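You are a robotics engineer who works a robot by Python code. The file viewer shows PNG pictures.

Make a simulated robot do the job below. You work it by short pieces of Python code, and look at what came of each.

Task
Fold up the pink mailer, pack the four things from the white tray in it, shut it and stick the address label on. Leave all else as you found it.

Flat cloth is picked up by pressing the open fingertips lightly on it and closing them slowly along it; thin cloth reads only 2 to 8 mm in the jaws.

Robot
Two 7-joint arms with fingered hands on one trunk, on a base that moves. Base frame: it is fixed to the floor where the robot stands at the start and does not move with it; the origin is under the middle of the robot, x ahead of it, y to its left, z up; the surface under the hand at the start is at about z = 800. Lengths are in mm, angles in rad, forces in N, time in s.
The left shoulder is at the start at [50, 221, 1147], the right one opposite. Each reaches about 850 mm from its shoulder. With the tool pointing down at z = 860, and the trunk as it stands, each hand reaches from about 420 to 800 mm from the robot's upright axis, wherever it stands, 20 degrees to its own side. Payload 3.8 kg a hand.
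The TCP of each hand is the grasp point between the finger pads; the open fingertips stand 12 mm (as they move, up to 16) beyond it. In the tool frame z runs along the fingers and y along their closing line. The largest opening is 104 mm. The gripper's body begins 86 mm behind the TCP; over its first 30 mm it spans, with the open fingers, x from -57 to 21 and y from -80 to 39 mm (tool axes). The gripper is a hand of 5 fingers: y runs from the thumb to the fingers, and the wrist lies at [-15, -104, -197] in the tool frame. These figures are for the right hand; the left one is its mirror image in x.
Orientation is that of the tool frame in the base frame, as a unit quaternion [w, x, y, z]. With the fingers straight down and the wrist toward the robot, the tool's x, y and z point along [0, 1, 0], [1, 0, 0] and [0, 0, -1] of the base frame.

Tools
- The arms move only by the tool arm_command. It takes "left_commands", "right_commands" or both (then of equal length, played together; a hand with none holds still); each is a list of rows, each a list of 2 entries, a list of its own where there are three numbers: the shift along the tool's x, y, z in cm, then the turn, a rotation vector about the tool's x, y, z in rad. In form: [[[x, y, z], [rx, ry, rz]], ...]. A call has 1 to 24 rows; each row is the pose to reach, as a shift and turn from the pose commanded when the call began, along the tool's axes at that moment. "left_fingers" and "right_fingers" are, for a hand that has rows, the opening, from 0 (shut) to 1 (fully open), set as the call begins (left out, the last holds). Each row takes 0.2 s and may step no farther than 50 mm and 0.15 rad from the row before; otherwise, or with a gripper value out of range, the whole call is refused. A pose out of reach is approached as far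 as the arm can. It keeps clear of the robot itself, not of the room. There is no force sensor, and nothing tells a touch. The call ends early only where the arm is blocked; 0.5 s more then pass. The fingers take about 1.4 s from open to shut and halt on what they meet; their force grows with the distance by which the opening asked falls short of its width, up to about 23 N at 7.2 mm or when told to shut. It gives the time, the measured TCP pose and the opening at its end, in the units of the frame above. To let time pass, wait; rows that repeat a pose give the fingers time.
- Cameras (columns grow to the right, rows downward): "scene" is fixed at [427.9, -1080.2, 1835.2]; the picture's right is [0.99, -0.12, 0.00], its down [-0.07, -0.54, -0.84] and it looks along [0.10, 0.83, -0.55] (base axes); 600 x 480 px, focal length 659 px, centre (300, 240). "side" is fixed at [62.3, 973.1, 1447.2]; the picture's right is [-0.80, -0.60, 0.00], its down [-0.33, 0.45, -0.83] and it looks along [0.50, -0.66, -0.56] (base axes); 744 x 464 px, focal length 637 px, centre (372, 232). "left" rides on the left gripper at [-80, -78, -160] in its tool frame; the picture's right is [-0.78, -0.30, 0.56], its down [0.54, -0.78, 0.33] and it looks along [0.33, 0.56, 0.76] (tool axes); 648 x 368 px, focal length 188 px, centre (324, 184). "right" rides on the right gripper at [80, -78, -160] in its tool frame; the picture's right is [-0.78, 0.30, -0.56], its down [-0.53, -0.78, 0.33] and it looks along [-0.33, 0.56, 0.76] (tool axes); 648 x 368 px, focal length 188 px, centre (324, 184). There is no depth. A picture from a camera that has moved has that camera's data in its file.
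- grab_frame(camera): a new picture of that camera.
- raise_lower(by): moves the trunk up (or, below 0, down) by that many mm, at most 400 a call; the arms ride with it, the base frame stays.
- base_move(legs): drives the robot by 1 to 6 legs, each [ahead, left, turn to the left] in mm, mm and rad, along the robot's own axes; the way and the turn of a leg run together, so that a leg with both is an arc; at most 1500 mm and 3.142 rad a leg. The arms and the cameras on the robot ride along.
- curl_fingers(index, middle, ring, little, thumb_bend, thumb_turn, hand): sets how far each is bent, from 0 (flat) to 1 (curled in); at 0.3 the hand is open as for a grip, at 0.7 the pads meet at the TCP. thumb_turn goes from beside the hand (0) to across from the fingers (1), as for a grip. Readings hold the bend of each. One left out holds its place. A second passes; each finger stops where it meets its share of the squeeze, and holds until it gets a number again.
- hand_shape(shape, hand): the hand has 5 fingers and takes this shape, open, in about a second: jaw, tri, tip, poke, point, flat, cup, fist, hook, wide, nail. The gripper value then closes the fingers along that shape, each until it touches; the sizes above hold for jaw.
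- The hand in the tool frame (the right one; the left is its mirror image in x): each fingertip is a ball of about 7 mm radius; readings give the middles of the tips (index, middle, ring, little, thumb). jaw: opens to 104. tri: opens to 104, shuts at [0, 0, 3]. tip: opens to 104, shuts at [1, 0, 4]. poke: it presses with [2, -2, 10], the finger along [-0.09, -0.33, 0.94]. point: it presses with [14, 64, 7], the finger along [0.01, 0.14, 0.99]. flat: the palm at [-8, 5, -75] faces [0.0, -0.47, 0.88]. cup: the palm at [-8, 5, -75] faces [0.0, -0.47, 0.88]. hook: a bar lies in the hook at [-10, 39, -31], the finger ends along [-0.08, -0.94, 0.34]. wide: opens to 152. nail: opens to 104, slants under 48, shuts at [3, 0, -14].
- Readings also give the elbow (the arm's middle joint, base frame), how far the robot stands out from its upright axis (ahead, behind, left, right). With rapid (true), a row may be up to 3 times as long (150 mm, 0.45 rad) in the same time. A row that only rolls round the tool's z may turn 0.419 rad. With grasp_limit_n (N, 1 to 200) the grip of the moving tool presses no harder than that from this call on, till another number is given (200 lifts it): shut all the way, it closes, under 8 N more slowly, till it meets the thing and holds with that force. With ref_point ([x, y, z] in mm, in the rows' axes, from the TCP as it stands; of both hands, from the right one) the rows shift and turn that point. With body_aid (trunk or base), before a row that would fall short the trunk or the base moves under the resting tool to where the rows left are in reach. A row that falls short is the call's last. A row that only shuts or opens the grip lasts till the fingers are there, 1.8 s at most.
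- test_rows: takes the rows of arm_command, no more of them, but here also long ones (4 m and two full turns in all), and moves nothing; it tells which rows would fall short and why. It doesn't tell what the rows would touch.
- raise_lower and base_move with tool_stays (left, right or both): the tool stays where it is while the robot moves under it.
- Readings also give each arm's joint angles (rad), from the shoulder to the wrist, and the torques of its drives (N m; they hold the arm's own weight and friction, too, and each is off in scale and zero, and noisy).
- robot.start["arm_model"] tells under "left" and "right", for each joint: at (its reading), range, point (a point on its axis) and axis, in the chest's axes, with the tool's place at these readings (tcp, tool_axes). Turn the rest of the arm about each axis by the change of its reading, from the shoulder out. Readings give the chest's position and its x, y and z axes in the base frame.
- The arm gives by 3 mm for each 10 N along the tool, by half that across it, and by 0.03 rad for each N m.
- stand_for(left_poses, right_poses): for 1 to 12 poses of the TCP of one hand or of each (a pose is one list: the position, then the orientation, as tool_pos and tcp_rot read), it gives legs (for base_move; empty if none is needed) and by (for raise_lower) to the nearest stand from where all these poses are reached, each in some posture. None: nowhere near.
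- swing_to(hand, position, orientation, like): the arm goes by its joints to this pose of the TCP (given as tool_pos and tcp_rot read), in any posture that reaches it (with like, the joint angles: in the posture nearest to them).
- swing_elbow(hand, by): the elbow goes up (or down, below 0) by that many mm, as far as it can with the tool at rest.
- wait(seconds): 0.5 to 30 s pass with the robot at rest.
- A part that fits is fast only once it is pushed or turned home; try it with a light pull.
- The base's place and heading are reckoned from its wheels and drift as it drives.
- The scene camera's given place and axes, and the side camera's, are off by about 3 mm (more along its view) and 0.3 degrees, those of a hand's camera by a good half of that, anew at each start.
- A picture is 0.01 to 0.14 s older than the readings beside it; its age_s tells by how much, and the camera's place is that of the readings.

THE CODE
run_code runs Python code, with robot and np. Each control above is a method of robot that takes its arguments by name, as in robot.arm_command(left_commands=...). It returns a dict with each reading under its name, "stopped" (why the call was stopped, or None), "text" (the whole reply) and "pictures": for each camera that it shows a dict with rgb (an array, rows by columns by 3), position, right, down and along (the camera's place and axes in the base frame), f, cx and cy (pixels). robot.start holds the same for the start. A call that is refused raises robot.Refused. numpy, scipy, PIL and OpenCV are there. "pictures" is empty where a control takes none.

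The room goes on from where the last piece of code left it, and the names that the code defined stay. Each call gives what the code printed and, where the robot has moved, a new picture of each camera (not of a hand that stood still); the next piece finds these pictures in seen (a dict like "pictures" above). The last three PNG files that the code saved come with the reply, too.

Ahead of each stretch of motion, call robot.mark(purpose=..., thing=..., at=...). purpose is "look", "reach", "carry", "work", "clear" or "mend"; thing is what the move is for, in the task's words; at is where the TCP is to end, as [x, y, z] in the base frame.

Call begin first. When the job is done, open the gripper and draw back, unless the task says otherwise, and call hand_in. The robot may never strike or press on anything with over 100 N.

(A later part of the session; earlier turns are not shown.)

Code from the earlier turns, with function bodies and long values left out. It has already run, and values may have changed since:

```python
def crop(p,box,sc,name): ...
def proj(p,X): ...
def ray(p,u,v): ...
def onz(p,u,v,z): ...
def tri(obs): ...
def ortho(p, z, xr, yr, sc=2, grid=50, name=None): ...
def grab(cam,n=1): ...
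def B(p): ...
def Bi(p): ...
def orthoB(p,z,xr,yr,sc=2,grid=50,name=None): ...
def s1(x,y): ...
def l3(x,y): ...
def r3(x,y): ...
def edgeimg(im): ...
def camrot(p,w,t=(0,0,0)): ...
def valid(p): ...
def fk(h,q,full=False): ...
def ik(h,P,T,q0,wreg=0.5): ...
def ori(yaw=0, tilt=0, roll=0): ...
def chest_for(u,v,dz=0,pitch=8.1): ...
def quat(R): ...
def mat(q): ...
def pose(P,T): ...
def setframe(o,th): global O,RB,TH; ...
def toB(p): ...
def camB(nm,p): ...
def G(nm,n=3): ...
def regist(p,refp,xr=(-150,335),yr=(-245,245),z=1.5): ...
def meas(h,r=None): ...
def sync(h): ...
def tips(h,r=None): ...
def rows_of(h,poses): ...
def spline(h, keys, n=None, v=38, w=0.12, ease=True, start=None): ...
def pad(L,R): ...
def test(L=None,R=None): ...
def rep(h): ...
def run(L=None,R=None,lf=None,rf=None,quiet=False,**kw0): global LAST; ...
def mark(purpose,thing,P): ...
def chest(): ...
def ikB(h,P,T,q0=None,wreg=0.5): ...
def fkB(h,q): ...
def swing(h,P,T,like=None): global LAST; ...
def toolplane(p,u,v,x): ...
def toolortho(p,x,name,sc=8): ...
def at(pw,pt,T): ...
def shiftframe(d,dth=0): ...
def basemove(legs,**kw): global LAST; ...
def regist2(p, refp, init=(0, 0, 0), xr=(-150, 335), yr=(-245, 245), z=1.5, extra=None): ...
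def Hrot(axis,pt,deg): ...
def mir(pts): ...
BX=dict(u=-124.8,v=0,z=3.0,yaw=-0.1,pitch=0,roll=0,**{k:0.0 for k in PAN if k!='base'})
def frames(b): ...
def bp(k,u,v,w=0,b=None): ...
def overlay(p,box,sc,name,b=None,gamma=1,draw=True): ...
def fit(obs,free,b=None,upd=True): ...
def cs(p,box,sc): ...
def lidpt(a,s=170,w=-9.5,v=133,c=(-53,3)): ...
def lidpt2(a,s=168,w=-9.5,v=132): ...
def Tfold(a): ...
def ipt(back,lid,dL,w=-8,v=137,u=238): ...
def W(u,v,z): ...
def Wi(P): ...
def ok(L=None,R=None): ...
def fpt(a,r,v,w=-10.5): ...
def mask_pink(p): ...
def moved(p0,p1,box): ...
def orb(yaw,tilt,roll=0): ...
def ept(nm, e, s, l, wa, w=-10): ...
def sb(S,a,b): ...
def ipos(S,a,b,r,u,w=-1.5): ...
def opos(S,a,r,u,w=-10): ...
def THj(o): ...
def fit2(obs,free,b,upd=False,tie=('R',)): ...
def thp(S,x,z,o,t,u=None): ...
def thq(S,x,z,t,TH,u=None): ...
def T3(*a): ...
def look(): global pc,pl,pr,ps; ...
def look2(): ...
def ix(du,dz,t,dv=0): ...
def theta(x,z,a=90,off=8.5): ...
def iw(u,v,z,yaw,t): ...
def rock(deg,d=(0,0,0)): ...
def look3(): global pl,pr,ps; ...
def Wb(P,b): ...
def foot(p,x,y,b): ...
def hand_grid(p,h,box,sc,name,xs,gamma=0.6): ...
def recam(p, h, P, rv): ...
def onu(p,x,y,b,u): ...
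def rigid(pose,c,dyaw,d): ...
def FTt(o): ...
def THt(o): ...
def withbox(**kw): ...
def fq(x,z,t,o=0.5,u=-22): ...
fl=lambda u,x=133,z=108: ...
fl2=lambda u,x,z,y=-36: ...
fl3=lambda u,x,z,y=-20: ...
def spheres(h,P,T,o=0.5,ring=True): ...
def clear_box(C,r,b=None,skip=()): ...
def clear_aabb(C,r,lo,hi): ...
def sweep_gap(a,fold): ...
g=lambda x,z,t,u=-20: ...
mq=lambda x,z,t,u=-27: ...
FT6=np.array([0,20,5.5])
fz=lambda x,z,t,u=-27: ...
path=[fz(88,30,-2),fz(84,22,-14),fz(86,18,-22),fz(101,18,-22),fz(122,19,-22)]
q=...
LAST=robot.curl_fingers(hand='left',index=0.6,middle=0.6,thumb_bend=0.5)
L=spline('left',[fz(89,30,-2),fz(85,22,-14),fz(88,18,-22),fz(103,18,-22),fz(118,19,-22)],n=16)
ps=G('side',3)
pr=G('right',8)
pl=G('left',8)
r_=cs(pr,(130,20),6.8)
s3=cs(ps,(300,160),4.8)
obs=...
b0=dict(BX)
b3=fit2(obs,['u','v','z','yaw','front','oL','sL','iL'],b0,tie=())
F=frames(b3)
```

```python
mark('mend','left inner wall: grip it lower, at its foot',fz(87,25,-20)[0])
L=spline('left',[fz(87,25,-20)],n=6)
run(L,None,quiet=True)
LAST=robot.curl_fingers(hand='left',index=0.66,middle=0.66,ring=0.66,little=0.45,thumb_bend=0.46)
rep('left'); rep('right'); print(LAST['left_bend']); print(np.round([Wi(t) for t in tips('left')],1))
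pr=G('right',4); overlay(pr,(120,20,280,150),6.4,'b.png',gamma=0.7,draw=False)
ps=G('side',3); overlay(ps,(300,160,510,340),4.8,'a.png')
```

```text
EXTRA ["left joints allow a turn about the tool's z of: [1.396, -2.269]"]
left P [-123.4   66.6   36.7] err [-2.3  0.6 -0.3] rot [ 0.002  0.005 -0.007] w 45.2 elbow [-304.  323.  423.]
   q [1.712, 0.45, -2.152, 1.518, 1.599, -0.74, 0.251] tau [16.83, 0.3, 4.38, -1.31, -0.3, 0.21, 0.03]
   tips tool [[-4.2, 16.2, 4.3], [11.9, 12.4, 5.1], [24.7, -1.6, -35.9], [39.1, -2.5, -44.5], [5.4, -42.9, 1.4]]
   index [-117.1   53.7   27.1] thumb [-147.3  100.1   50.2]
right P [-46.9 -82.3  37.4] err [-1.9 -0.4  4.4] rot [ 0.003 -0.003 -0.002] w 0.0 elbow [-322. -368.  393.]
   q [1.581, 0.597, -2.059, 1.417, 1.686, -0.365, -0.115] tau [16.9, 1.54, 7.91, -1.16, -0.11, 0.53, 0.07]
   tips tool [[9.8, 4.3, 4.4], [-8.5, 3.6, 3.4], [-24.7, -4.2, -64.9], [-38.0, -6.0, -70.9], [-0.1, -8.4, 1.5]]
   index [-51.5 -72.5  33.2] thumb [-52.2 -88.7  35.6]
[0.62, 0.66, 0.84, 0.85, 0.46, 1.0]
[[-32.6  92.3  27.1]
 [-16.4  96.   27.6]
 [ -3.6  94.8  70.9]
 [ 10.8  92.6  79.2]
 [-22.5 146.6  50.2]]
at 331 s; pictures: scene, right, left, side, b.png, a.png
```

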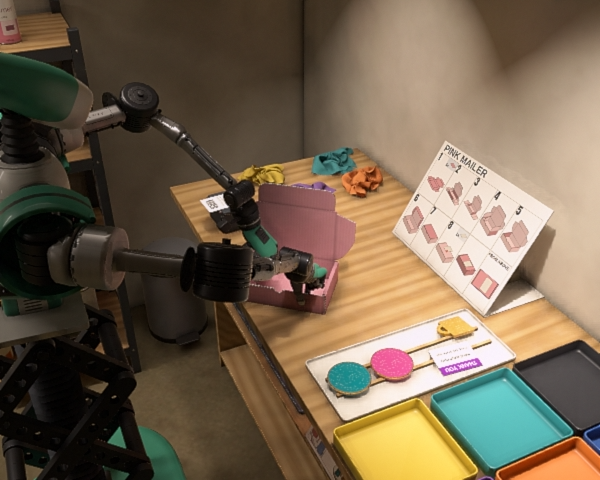

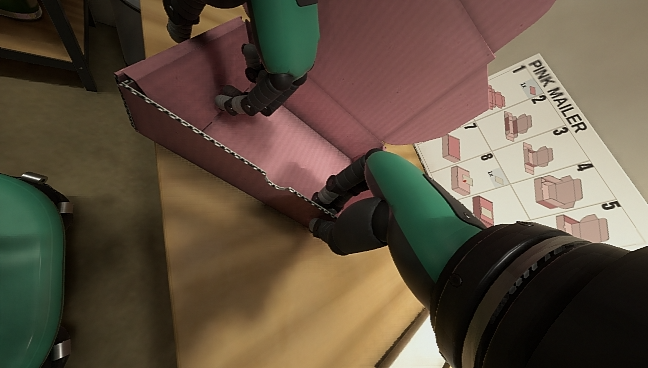

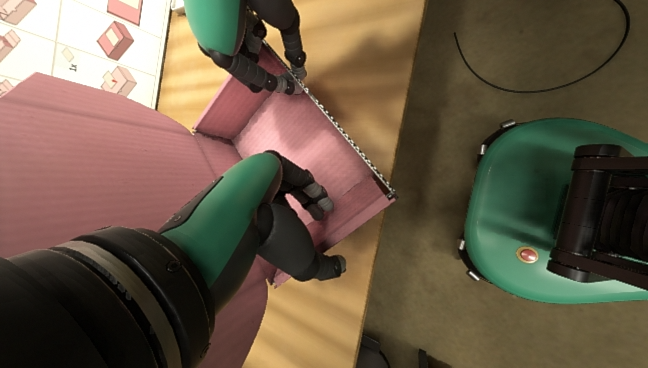

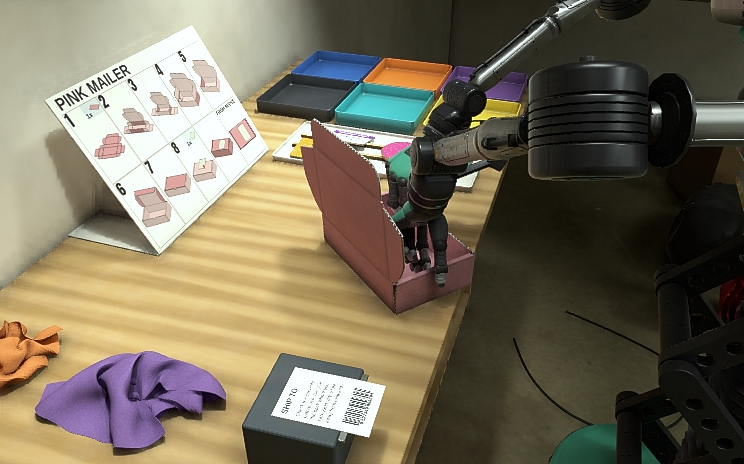

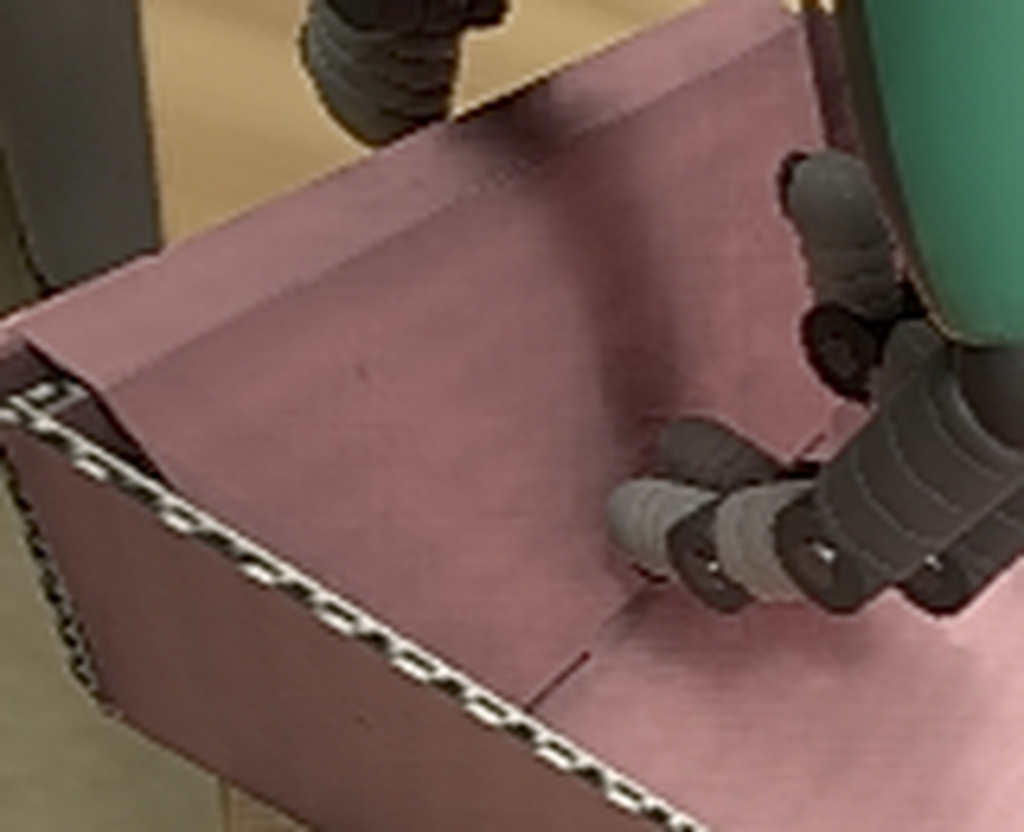

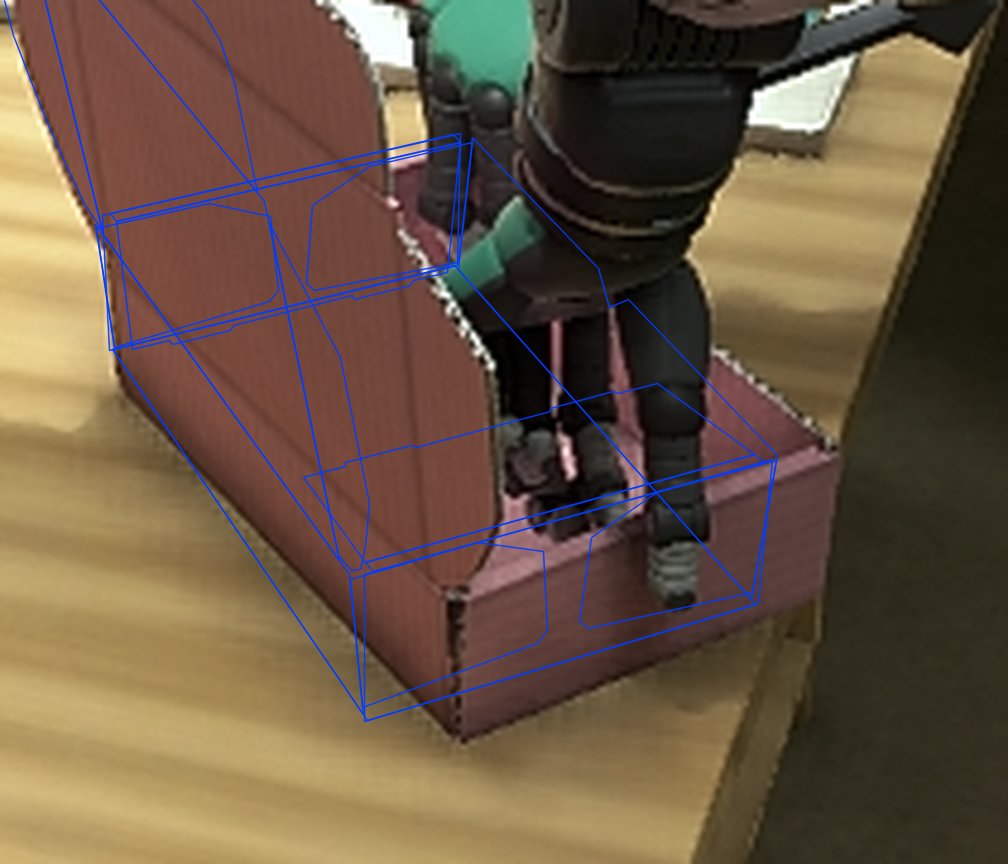

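```python
LAST=robot.wait(seconds=1.0)
print(LAST['left_bend'],LAST['left_fingertips'])
pr=G('right',6); ps=G('side',4); pl=G('left',4)
overlay(pr,(100,20,280,150),5.6,'b.png',gamma=0.7,draw=False)
overlay(ps,(300,160,510,340),4.8,'a.png',draw=False)
overlay(pl,(250,130,420,300),5.6,'c.png',gamma=0.7,draw=False)
```

```text
[0.67, 0.68, 0.79, 0.78, 0.46, 1.0] [[-5.2, 12.5, 4.0], [11.9, 11.2, 2.7], [25.7, -1.3, -22.7], [38.4, 3.4, -31.6], [5.4, -42.9, 1.4]]
at 332 s; pictures: scene, left, side, b.png, a.png, c.png
```

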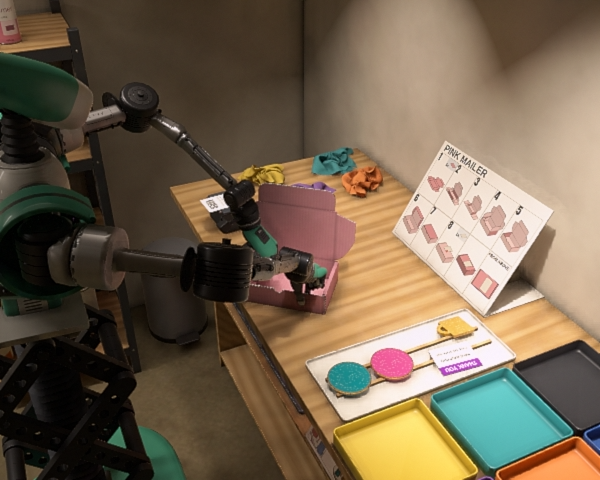

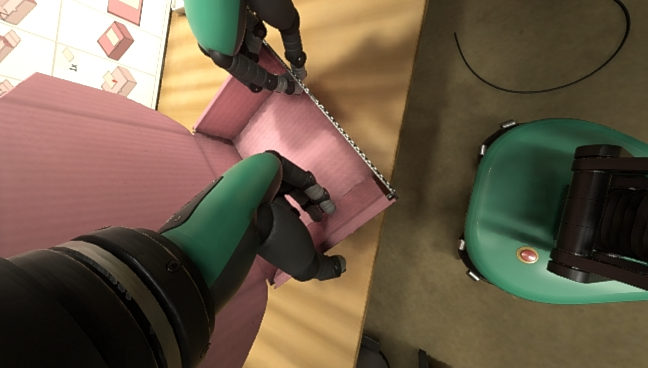

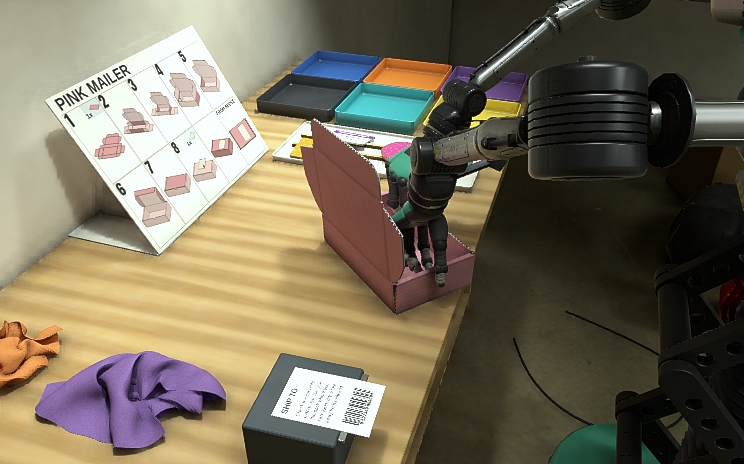

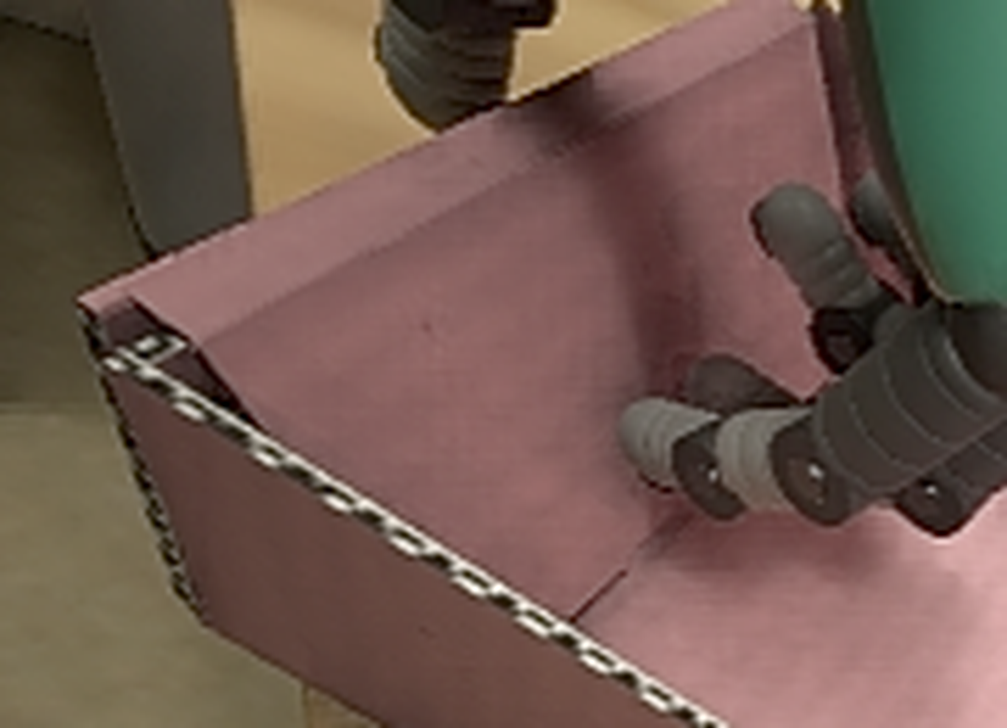

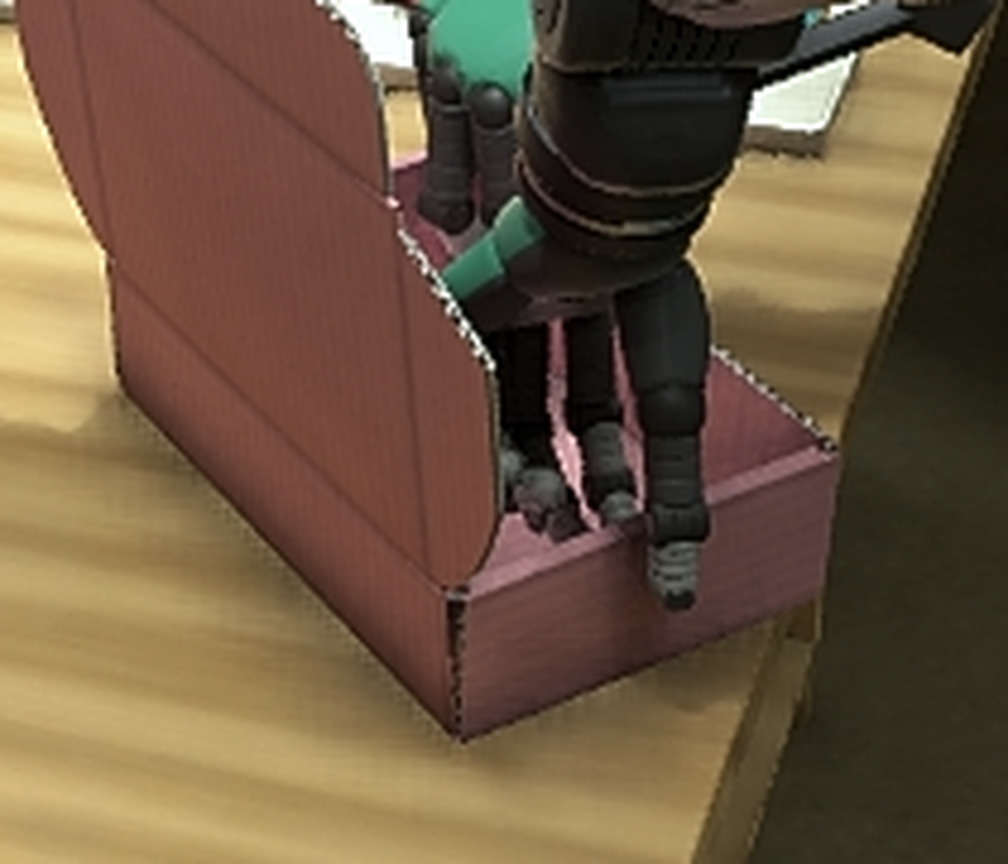

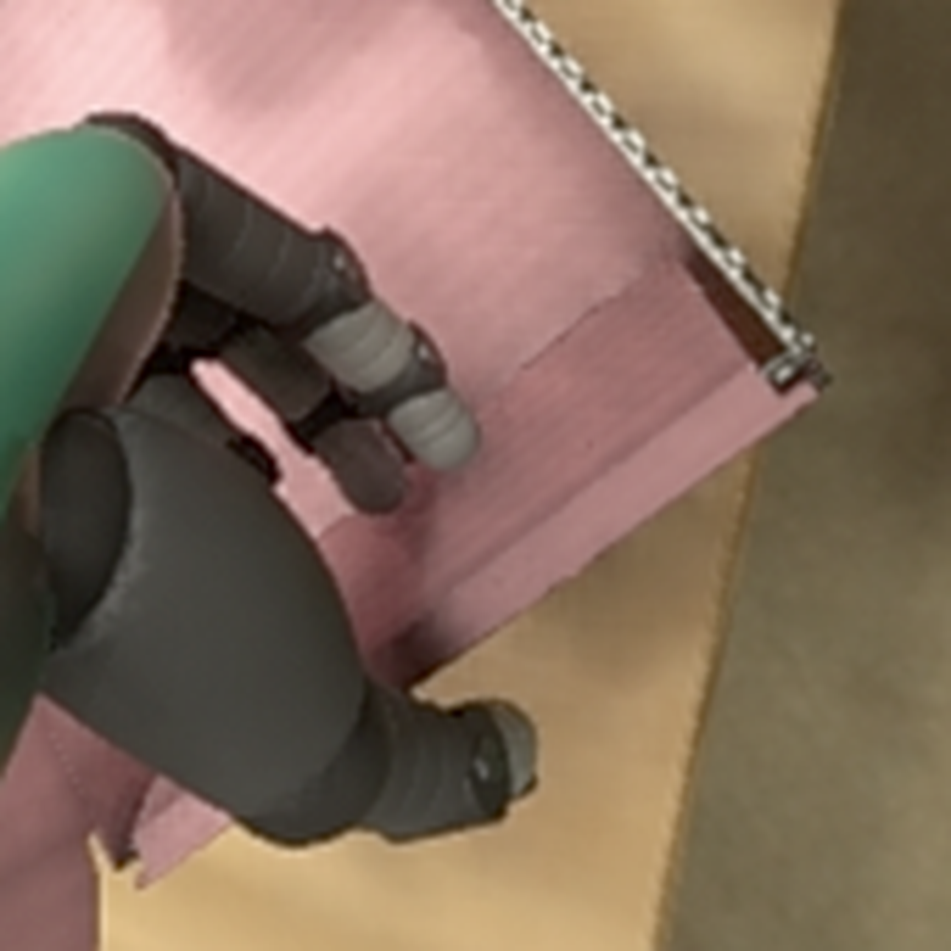

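```python
r_=cs(pr,(100,20),5.6); s3=cs(ps,(300,160),4.8); l_=cs(pl,(250,130),5.6)
obs=[r_(85,303,'oL',-73,176),r_(113,360,'front',-131,113),r_(197,618,'oL',-73,116),s3(458,597,'oL',73,176),s3(462,740,'oL',73,116),s3(838,455,'oL',-73,176),s3(822,595,'oL',-73,116),s3(120,385,'oR',73,-116),
     r_(195,345,'iL',-70,182),r_(627,573,'iL',-26,242),l_(815,390,'oL',-73,176),l_(140,882,'oL',73,176),l_(682,255,'iL',-66,240),l_(805,352,'front',-131,113),s3(398,205,'lid',270,105)]
b0=dict(b3)
b3=fit2(obs,['u','v','z','yaw','front','oL','sL','iL','lid'],b0,tie=())
F=frames(b3)
for k,u,v in [('oL',0,176),('iL',0,182),('iL',0,242)]: print(k,np.round(Wb((F[k]@[u,v,0,1])[:3],b3),1))
print(np.round([Wb(t,b3) for t in tips('left')],1)); print(np.round([Wb(t,b3) for t in tips('right')],1))
```

```text
{'u': -45.8, 'v': 12.4, 'z': 2.4, 'yaw': 49.9, 'front': 86.1, 'oL': 88.9, 'sL': 105.8, 'iL': 44.3, 'lid': -0.3} res [1.7, 0.7, 0.4, -1.1, 0.5, 1.0, 0.6, -0.1, -1.5, 0.4, -0.0, -0.2, -0.5, 0.1, 0.5, -0.3, -2.7, -0.3, -0.2, -0.3, -0.3, -0.5, -1.0, 0.2, -0.5, 0.0, 1.2, -0.3, 0.6, 1.4]
oL [  0.  117.1  63. ]
iL [  0.  111.3  61.5]
iL [ 0.  80.5 10. ]
[[-13.4  84.1  29.4]
 [  3.7  82.8  31. ]
 [ 17.8  84.1  59.1]
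 [ 29.5  75.2  65.8]
 [  3.2 133.5  51. ]]
[[-68.5 -50.4  34. ]
 [-69.2 -68.7  35. ]
 [-79.7 -84.9 102.9]
 [-81.7 -98.2 108.9]
 [-80.5 -60.3  34.7]]
at 332 s; pictures: none, as the robot has not moved
```

```python
BX.update({k:b3[k] for k in ['u','v','yaw','front','oL','sL','iL','lid']})
FT7=np.array([0,11.5,3.5])
fy=lambda x,z,t,u=-8: at(W(u,x,z),FT7,orb(-90,t))
mark('work','left inner wall: press its foot out to the slots',fy(83,13,3)[0])
L=spline('left',[fy(81,22,-8),fy(82,13,3)],n=11)
if ok(L,None):
    run(L,None,quiet=True)
    print(np.round([Wi(t) for t in tips('left')],1),LAST['left_bend'])
    LAST=robot.curl_fingers(hand='left',thumb_bend=0.8)
rep('left'); rep('right'); print(LAST['left_bend']); print(np.round([Wi(t) for t in tips('left')],1))
pr=G('right',4); overlay(pr,(100,20,280,150),5.6,'b.png',gamma=0.7,draw=False)
ps=G('side',3); overlay(ps,(300,160,510,340),4.8,'a.png')
```

```text
EXTRA ["left joints allow a turn about the tool's z of: [0.175, -2.793]"]
[[-13.9  80.7  14.5]
 [  1.1  81.6  12.7]
 [ 19.6  80.2  16.1]
 [ 32.3  72.3  30.2]
 [ -2.6 137.3  12.6]] [0.66, 0.65, 0.65, 0.6, 0.46, 1.0]
left P [-123.7   69.1   14.6] err [-1.1  2.4 -1.3] rot [ 0.001  0.001 -0.003] w 22.2 elbow [-348.  391.  379.]
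   q [1.511, 0.728, -2.054, 1.766, 0.728, -0.463, 0.89] tau [14.93, -2.68, 5.91, 1.06, -0.74, 1.16, 0.35]
   tips tool [[-7.6, 13.2, 5.6], [10.3, 14.3, 4.7], [27.0, 13.3, 0.1], [41.9, 37.4, -11.0], [1.6, -22.1, 2.9]]
   index [-118.3   54.6    9.7] thumb [-139.3   84.5   10.6]
right P [-44.6 -83.5  37.7] err [ 0.4 -1.7  4.7] rot [-0.002 -0.007 -0.002] w 0.0 elbow [-321. -367.  394.]
   q [1.576, 0.597, -2.058, 1.408, 1.689, -0.365, -0.124] tau [15.91, -1.39, 8.6, 2.16, 0.47, 0.51, 0.42]
   tips tool [[9.2, 4.4, 3.3], [-8.0, 3.6, 3.4], [-24.7, -4.2, -64.9], [-38.0, -6.0, -70.9], [0.2, -8.9, 1.9]]
   index [-48.7 -74.2  34.5] thumb [-50.4 -90.2  35.5]
[0.64, 0.65, 0.66, 0.49, 0.6, 1.0]
[[-14.5  82.6   9.7]
 [  3.4  81.5  10.6]
 [ 20.1  82.7  15.2]
 [ 34.9  59.1  27.5]
 [ -5.2 118.   10.6]]
at 336 s; pictures: scene, left, side, b.png, a.png
```

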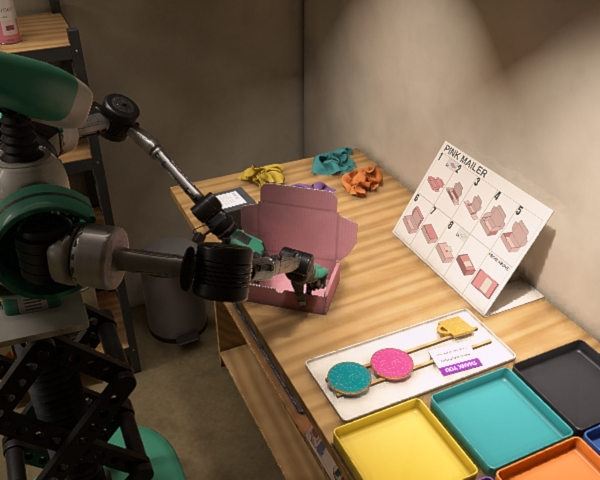

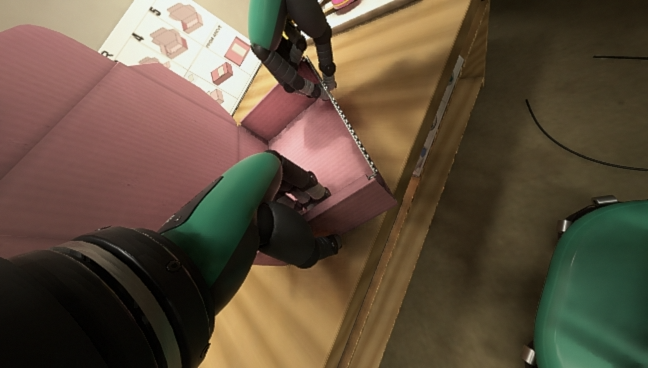

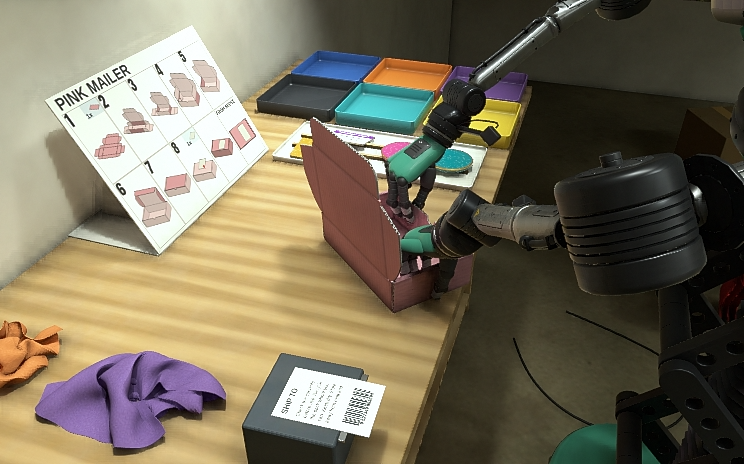

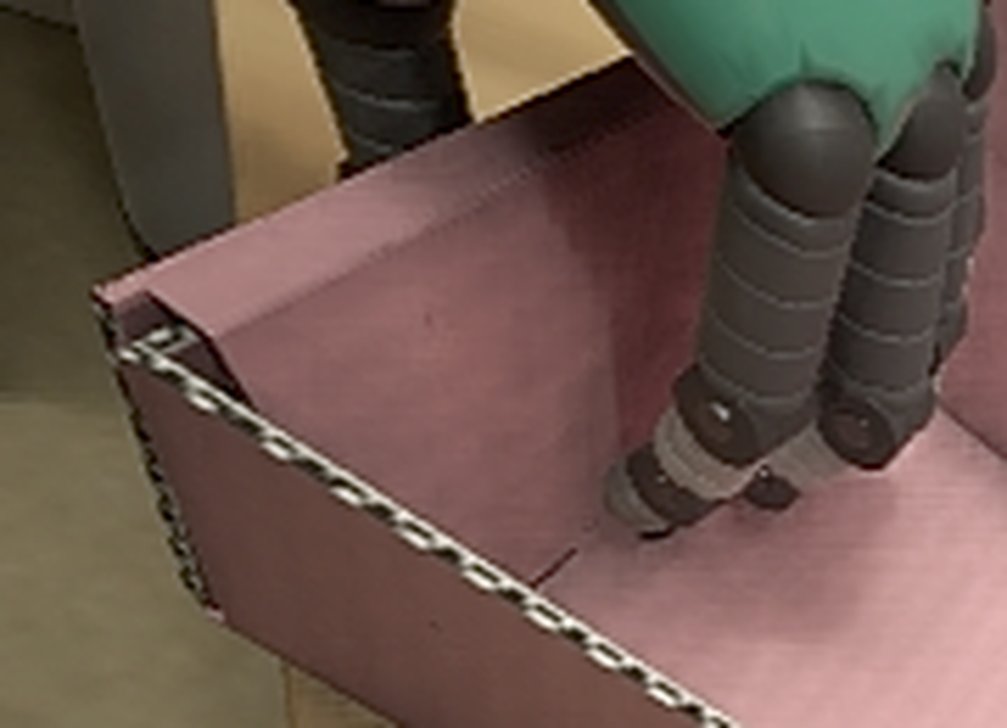

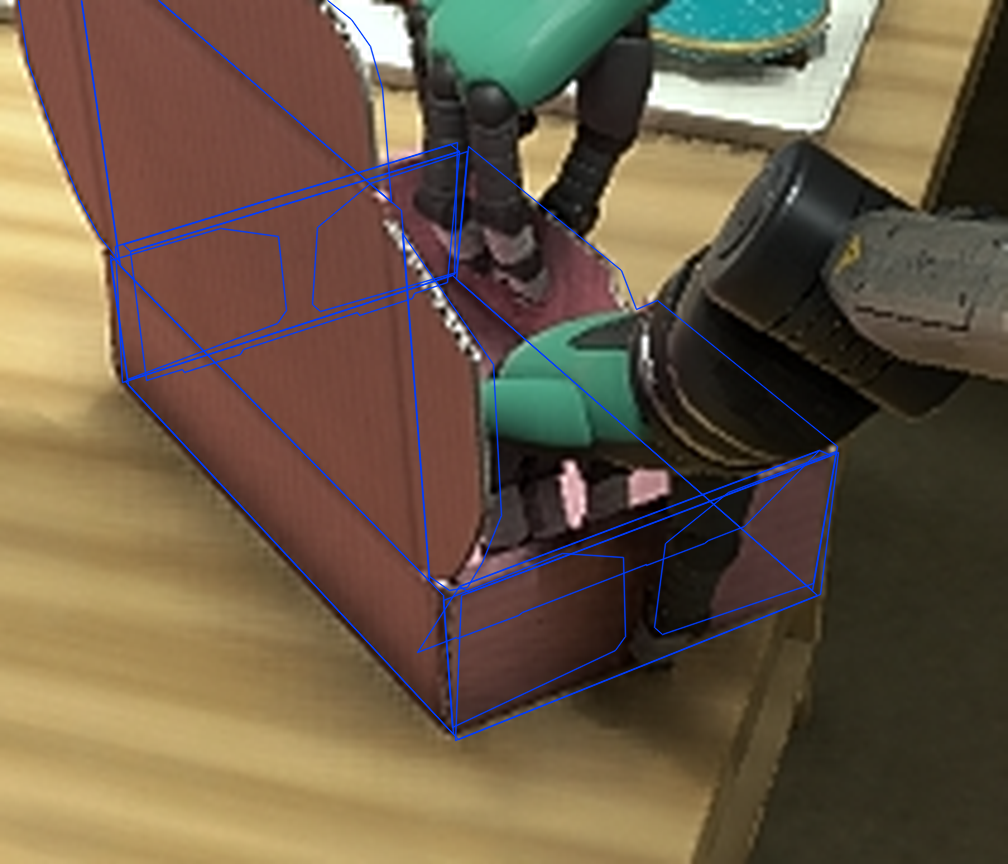

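```python
L=spline('left',[fy(95,16,4),fy(114,17,5)],n=12)
if ok(L,None): run(L,None)
rep('right'); print(LAST['left_bend']); print(np.round([Wi(t) for t in tips('left')],1))
pr=G('right',4); overlay(pr,(100,20,280,150),5.6,'b.png',gamma=0.7,draw=False)
ps=G('side',3); overlay(ps,(300,160,510,340),4.8,'a.png')
```

```text
EXTRA ["left joints allow a turn about the tool's z of: [0.349, -2.618]"]
left P [-147.4   83.9   20.1] err [-0.3 -3.5  0.6] rot [-0.007 -0.002 -0.012] w 5.8 elbow [-371.  421.  376.]
   q [1.484, 0.85, -2.037, 1.888, 0.581, -0.461, 0.955] tau [12.53, 3.56, 3.61, 0.44, -0.26, -0.58, 0.17]
   tips tool [[-4.4, 14.9, 4.0], [11.8, 13.6, 3.6], [27.5, 14.2, 1.0], [43.1, 42.0, -12.1], [-0.6, -4.0, -1.2]]
   index [-138.7   70.6   17.5] thumb [-150.8   86.1   20.9]
right P [-47.  -78.6  38.5] err [-2.   3.3  5.5] rot [ 0.006 -0.005  0.002] w 0.0 elbow [-322. -369.  390.]
   q [1.585, 0.597, -2.058, 1.421, 1.686, -0.365, -0.113] tau [16.63, 4.05, 5.33, -2.9, -0.62, -0.06, -0.1]
   tips tool [[7.3, 3.8, 3.3], [-7.3, 3.6, 3.3], [-24.7, -4.2, -64.9], [-38.0, -6.0, -70.9], [-0.4, -8.0, 1.9]]
   index [-50.1 -70.9  35.4] thumb [-51.7 -84.9  36.3]
[0.63, 0.64, 0.65, 0.44, 0.65, 1.0]
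[[-15.4 108.6  17.5]
 [  0.8 109.7  17.7]
 [ 16.5 109.2  20.3]
 [ 31.8  82.5  35.9]
 [-11.4 127.8  20.9]]
at 339 s; pictures: scene, right, left, side, b.png, a.png
```

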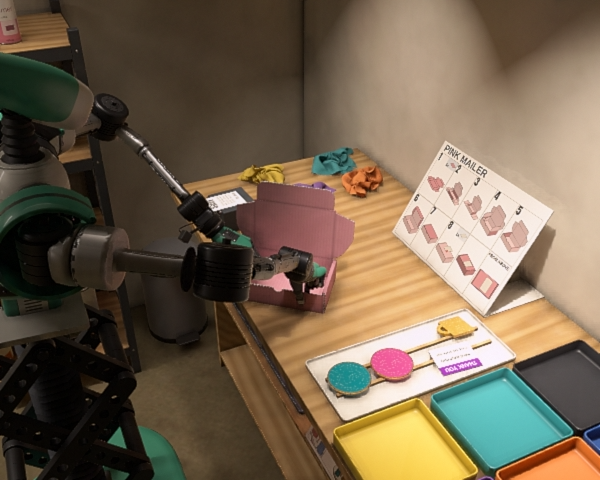

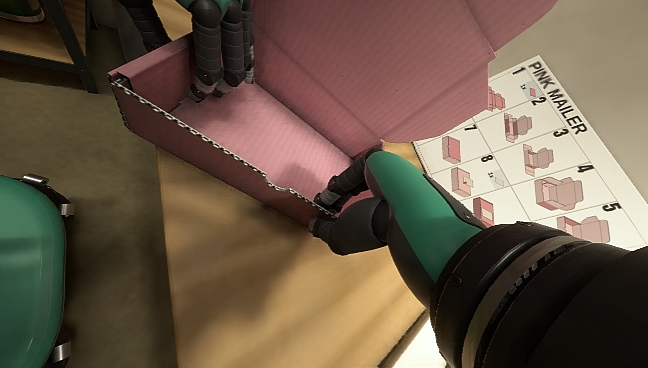

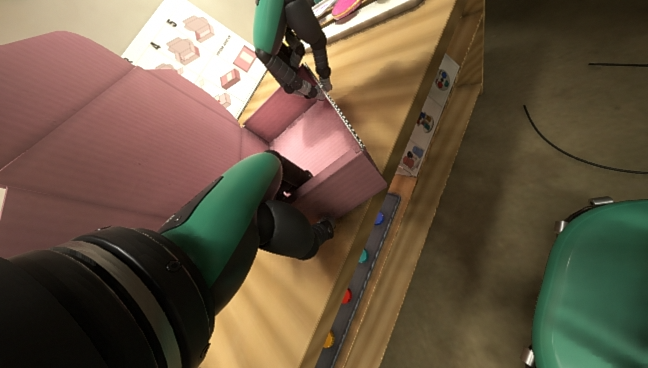

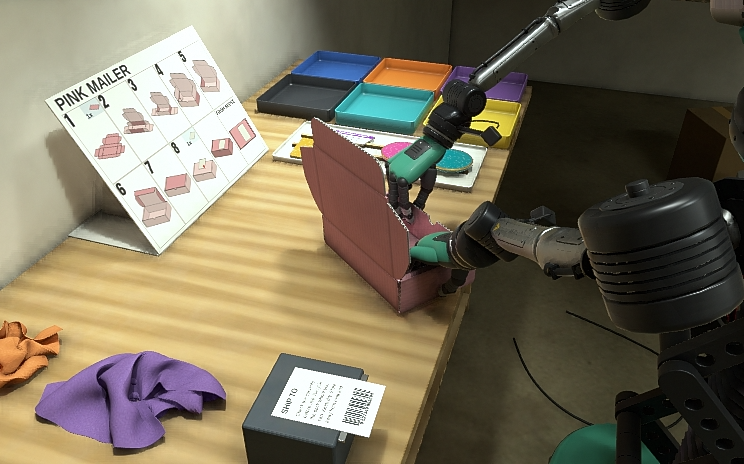

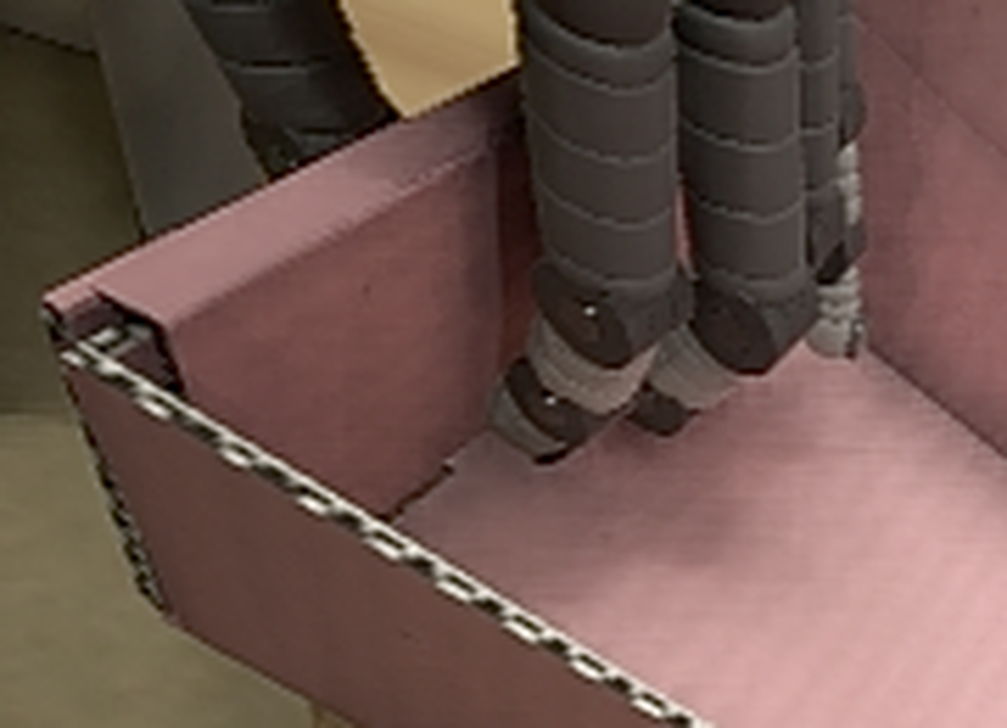

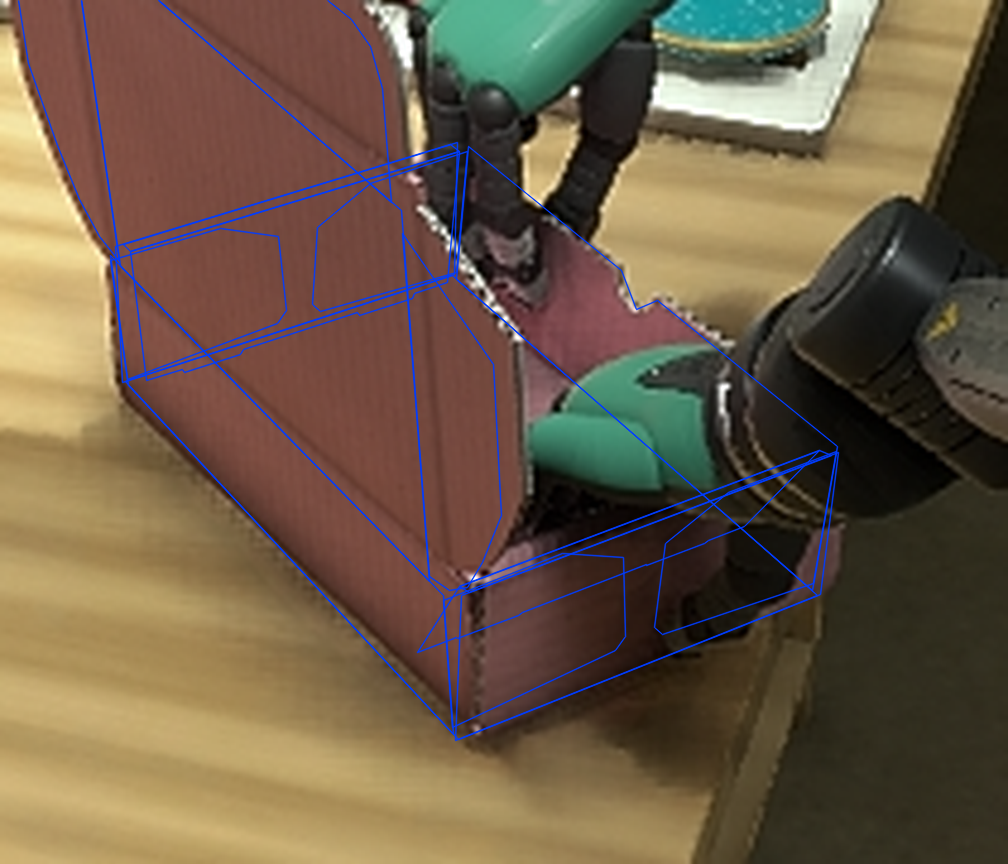

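```python
mark('work','left inner wall: press it down into the slots',fy(103,8,2)[0])
L=spline('left',[fy(108,12,3),fy(103,7,1)],n=7)
if ok(L,None): run(L,None)
rep('right'); print(LAST['left_bend']); print(np.round([Wi(t) for t in tips('left')],1))
pr=G('right',8); overlay(pr,(100,20,280,150),5.6,'b.png',gamma=0.7,draw=False)
overlay(pr,(100,55,170,115),14,'c.png',gamma=0.6,draw=False)
ps=G('side',3); overlay(ps,(300,160,510,340),4.8,'a.png')
```

```text
EXTRA ["left joints allow a turn about the tool's z of: [0.175, -2.793]"]
left P [-140.6   80.    14.4] err [-2.1 -0.1  4.1] rot [-0.013 -0.004 -0.003] w 5.4 elbow [-358.  405.  383.]
   q [1.531, 0.775, -2.077, 1.826, 0.721, -0.476, 0.895] tau [12.75, -0.3, 3.73, -0.23, -0.52, 0.12, 0.04]
   tips tool [[-4.2, 14.3, 4.8], [13.2, 12.7, 3.9], [28.2, 11.7, 0.5], [43.1, 42.0, -12.1], [0.8, -6.5, -0.1]]
   index [-132.3   67.5   10. ] thumb [-145.1   84.8   14.3]
right P [-46.6 -81.1  36.4] err [-1.6  0.8  3.4] rot [ 0.001 -0.006  0.   ] w 0.0 elbow [-325. -367.  394.]
   q [1.581, 0.599, -2.059, 1.415, 1.686, -0.365, -0.117] tau [16.77, 1.01, 7.58, 0.58, 0.16, 0.2, 0.23]
   tips tool [[7.3, 3.8, 3.3], [-7.3, 3.6, 3.3], [-24.7, -4.2, -64.9], [-38.0, -6.0, -70.9], [-0.8, -8.7, 2.5]]
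   index [-49.7 -73.4  33.2] thumb [-51.5 -88.2  33.6]
[0.65, 0.66, 0.66, 0.44, 0.65, 1.0]
[[-13.7 101.7  10. ]
 [  3.7 103.2  10.8]
 [ 18.7 104.3  14. ]
 [ 33.6  74.3  27.4]
 [ -8.6 122.6  14.3]]
at 340 s; pictures: scene, left, side, b.png, c.png, a.png
```

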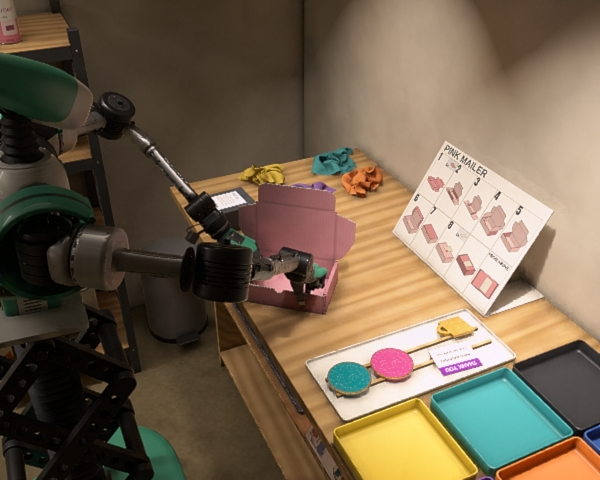

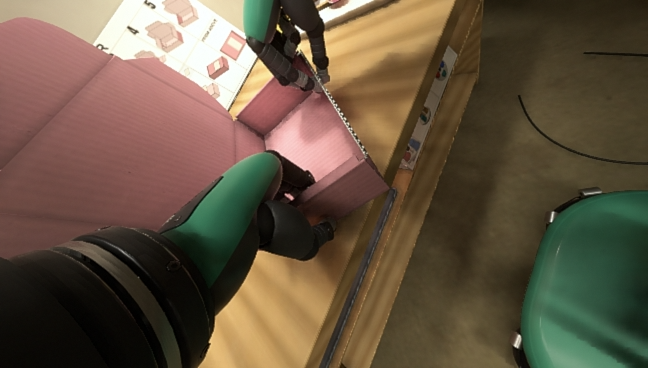

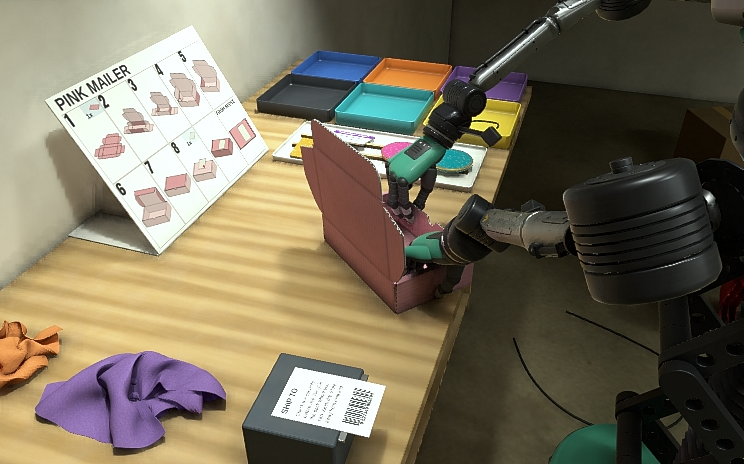

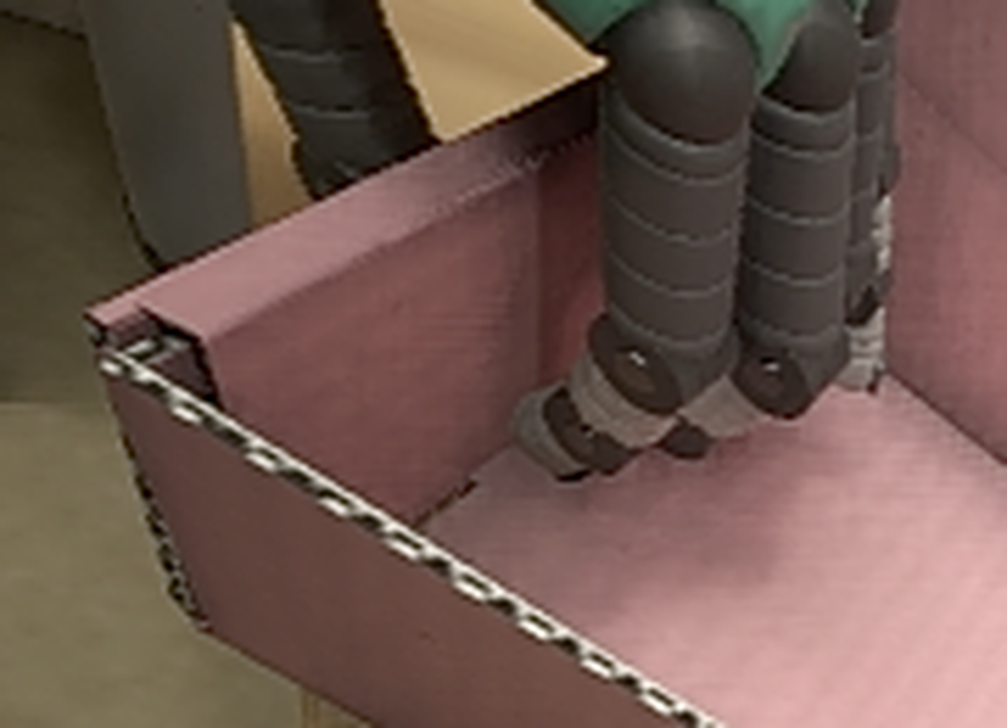

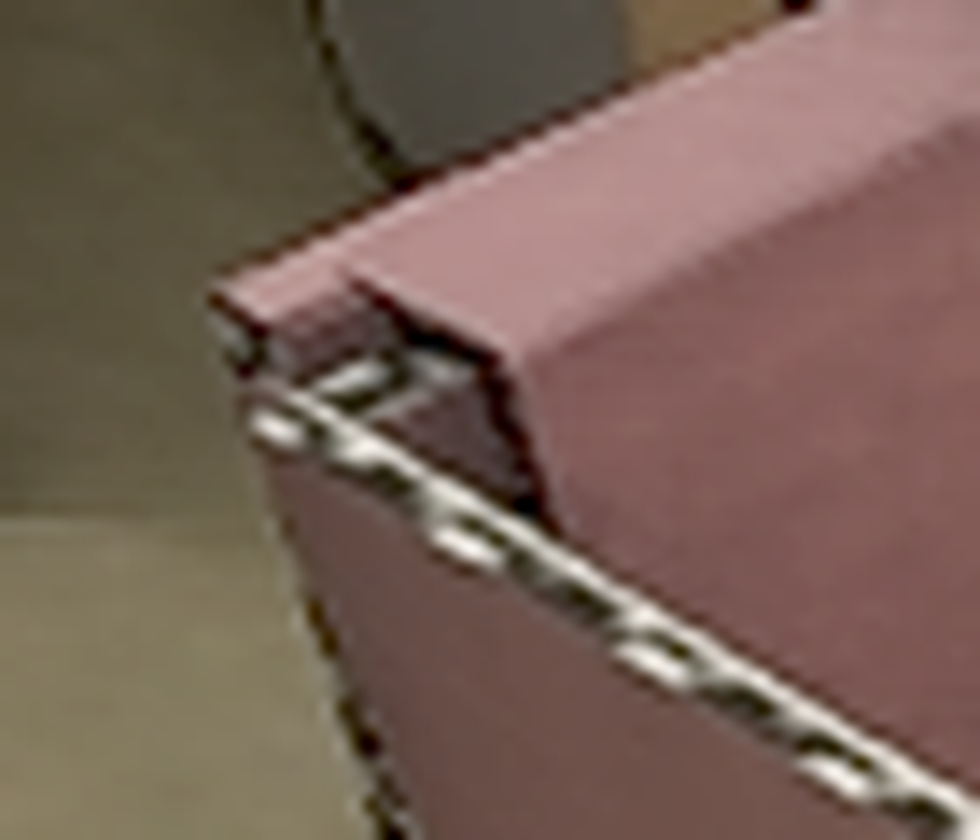

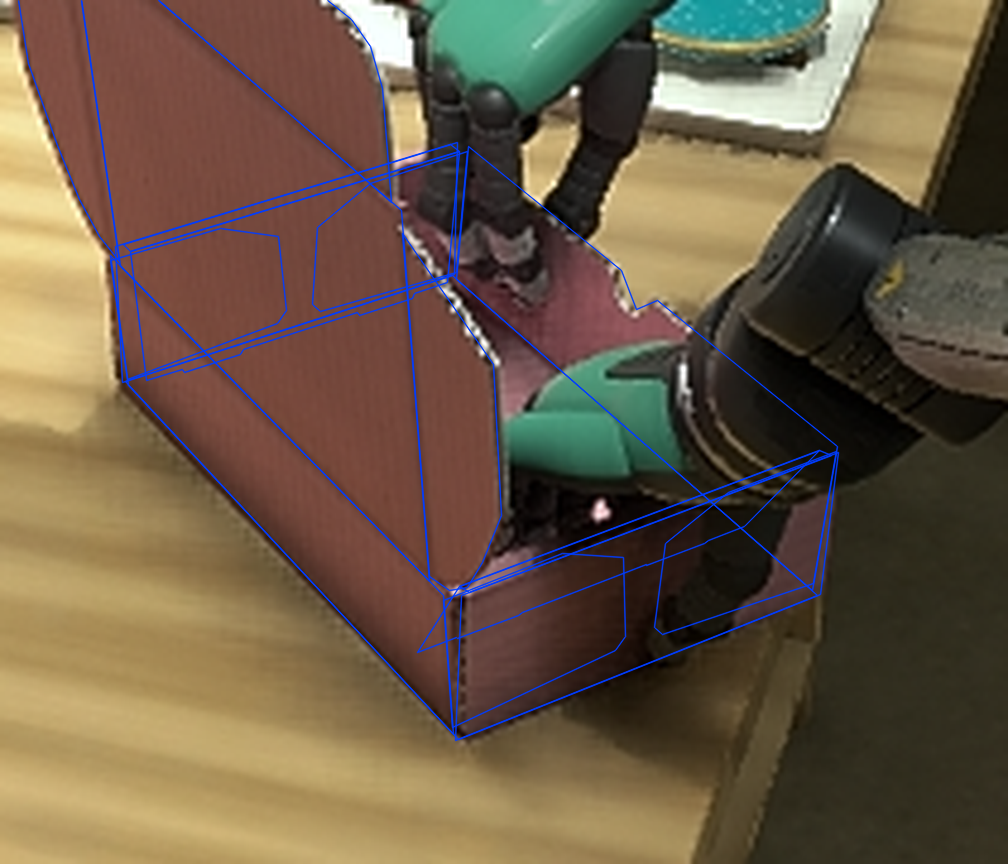

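```python
mark('clear','left inner wall: let go',fy(92,16,1)[0])
LAST=robot.curl_fingers(hand='left',thumb_bend=0.5)
L=spline('left',[fy(100,12,1),fy(92,16,1)],n=5)
run(L,None)
print(LAST['left_bend']); print(np.round([Wi(t) for t in tips('left')],1))
pr=G('right',8); overlay(pr,(100,20,280,150),5.6,'b.png',gamma=0.7,draw=False)
overlay(pr,(100,55,170,115),14,'c.png',gamma=0.6,draw=False)
```

```text
EXTRA ["left joints allow a turn about the tool's z of: [0.175, -2.793]"]
left P [-130.6   73.1   19.2] err [-0.5  0.1 -0.1] rot [-0.004  0.001 -0.   ] w 31.5 elbow [-347.  397.  385.]
   q [1.553, 0.737, -2.079, 1.799, 0.773, -0.492, 0.878] tau [14.39, 0.42, 5.0, 0.86, -0.65, 0.44, 0.23]
   tips tool [[-4.0, 12.4, 2.4], [10.3, 12.8, 3.5], [27.7, 12.9, 0.8], [43.1, 42.0, -12.1], [4.9, -32.8, 2.5]]
   index [-123.7   62.1   17.1] thumb [-152.5   98.    16. ]
[0.66, 0.66, 0.65, 0.44, 0.55, 1.0]
[[-12.3  91.6  17.1]
 [  2.   91.1  15.9]
 [ 19.4  91.1  18.6]
 [ 34.8  62.2  32. ]
 [ -3.4 136.8  16. ]]
at 343 s; pictures: scene, left, side, b.png, c.png
```

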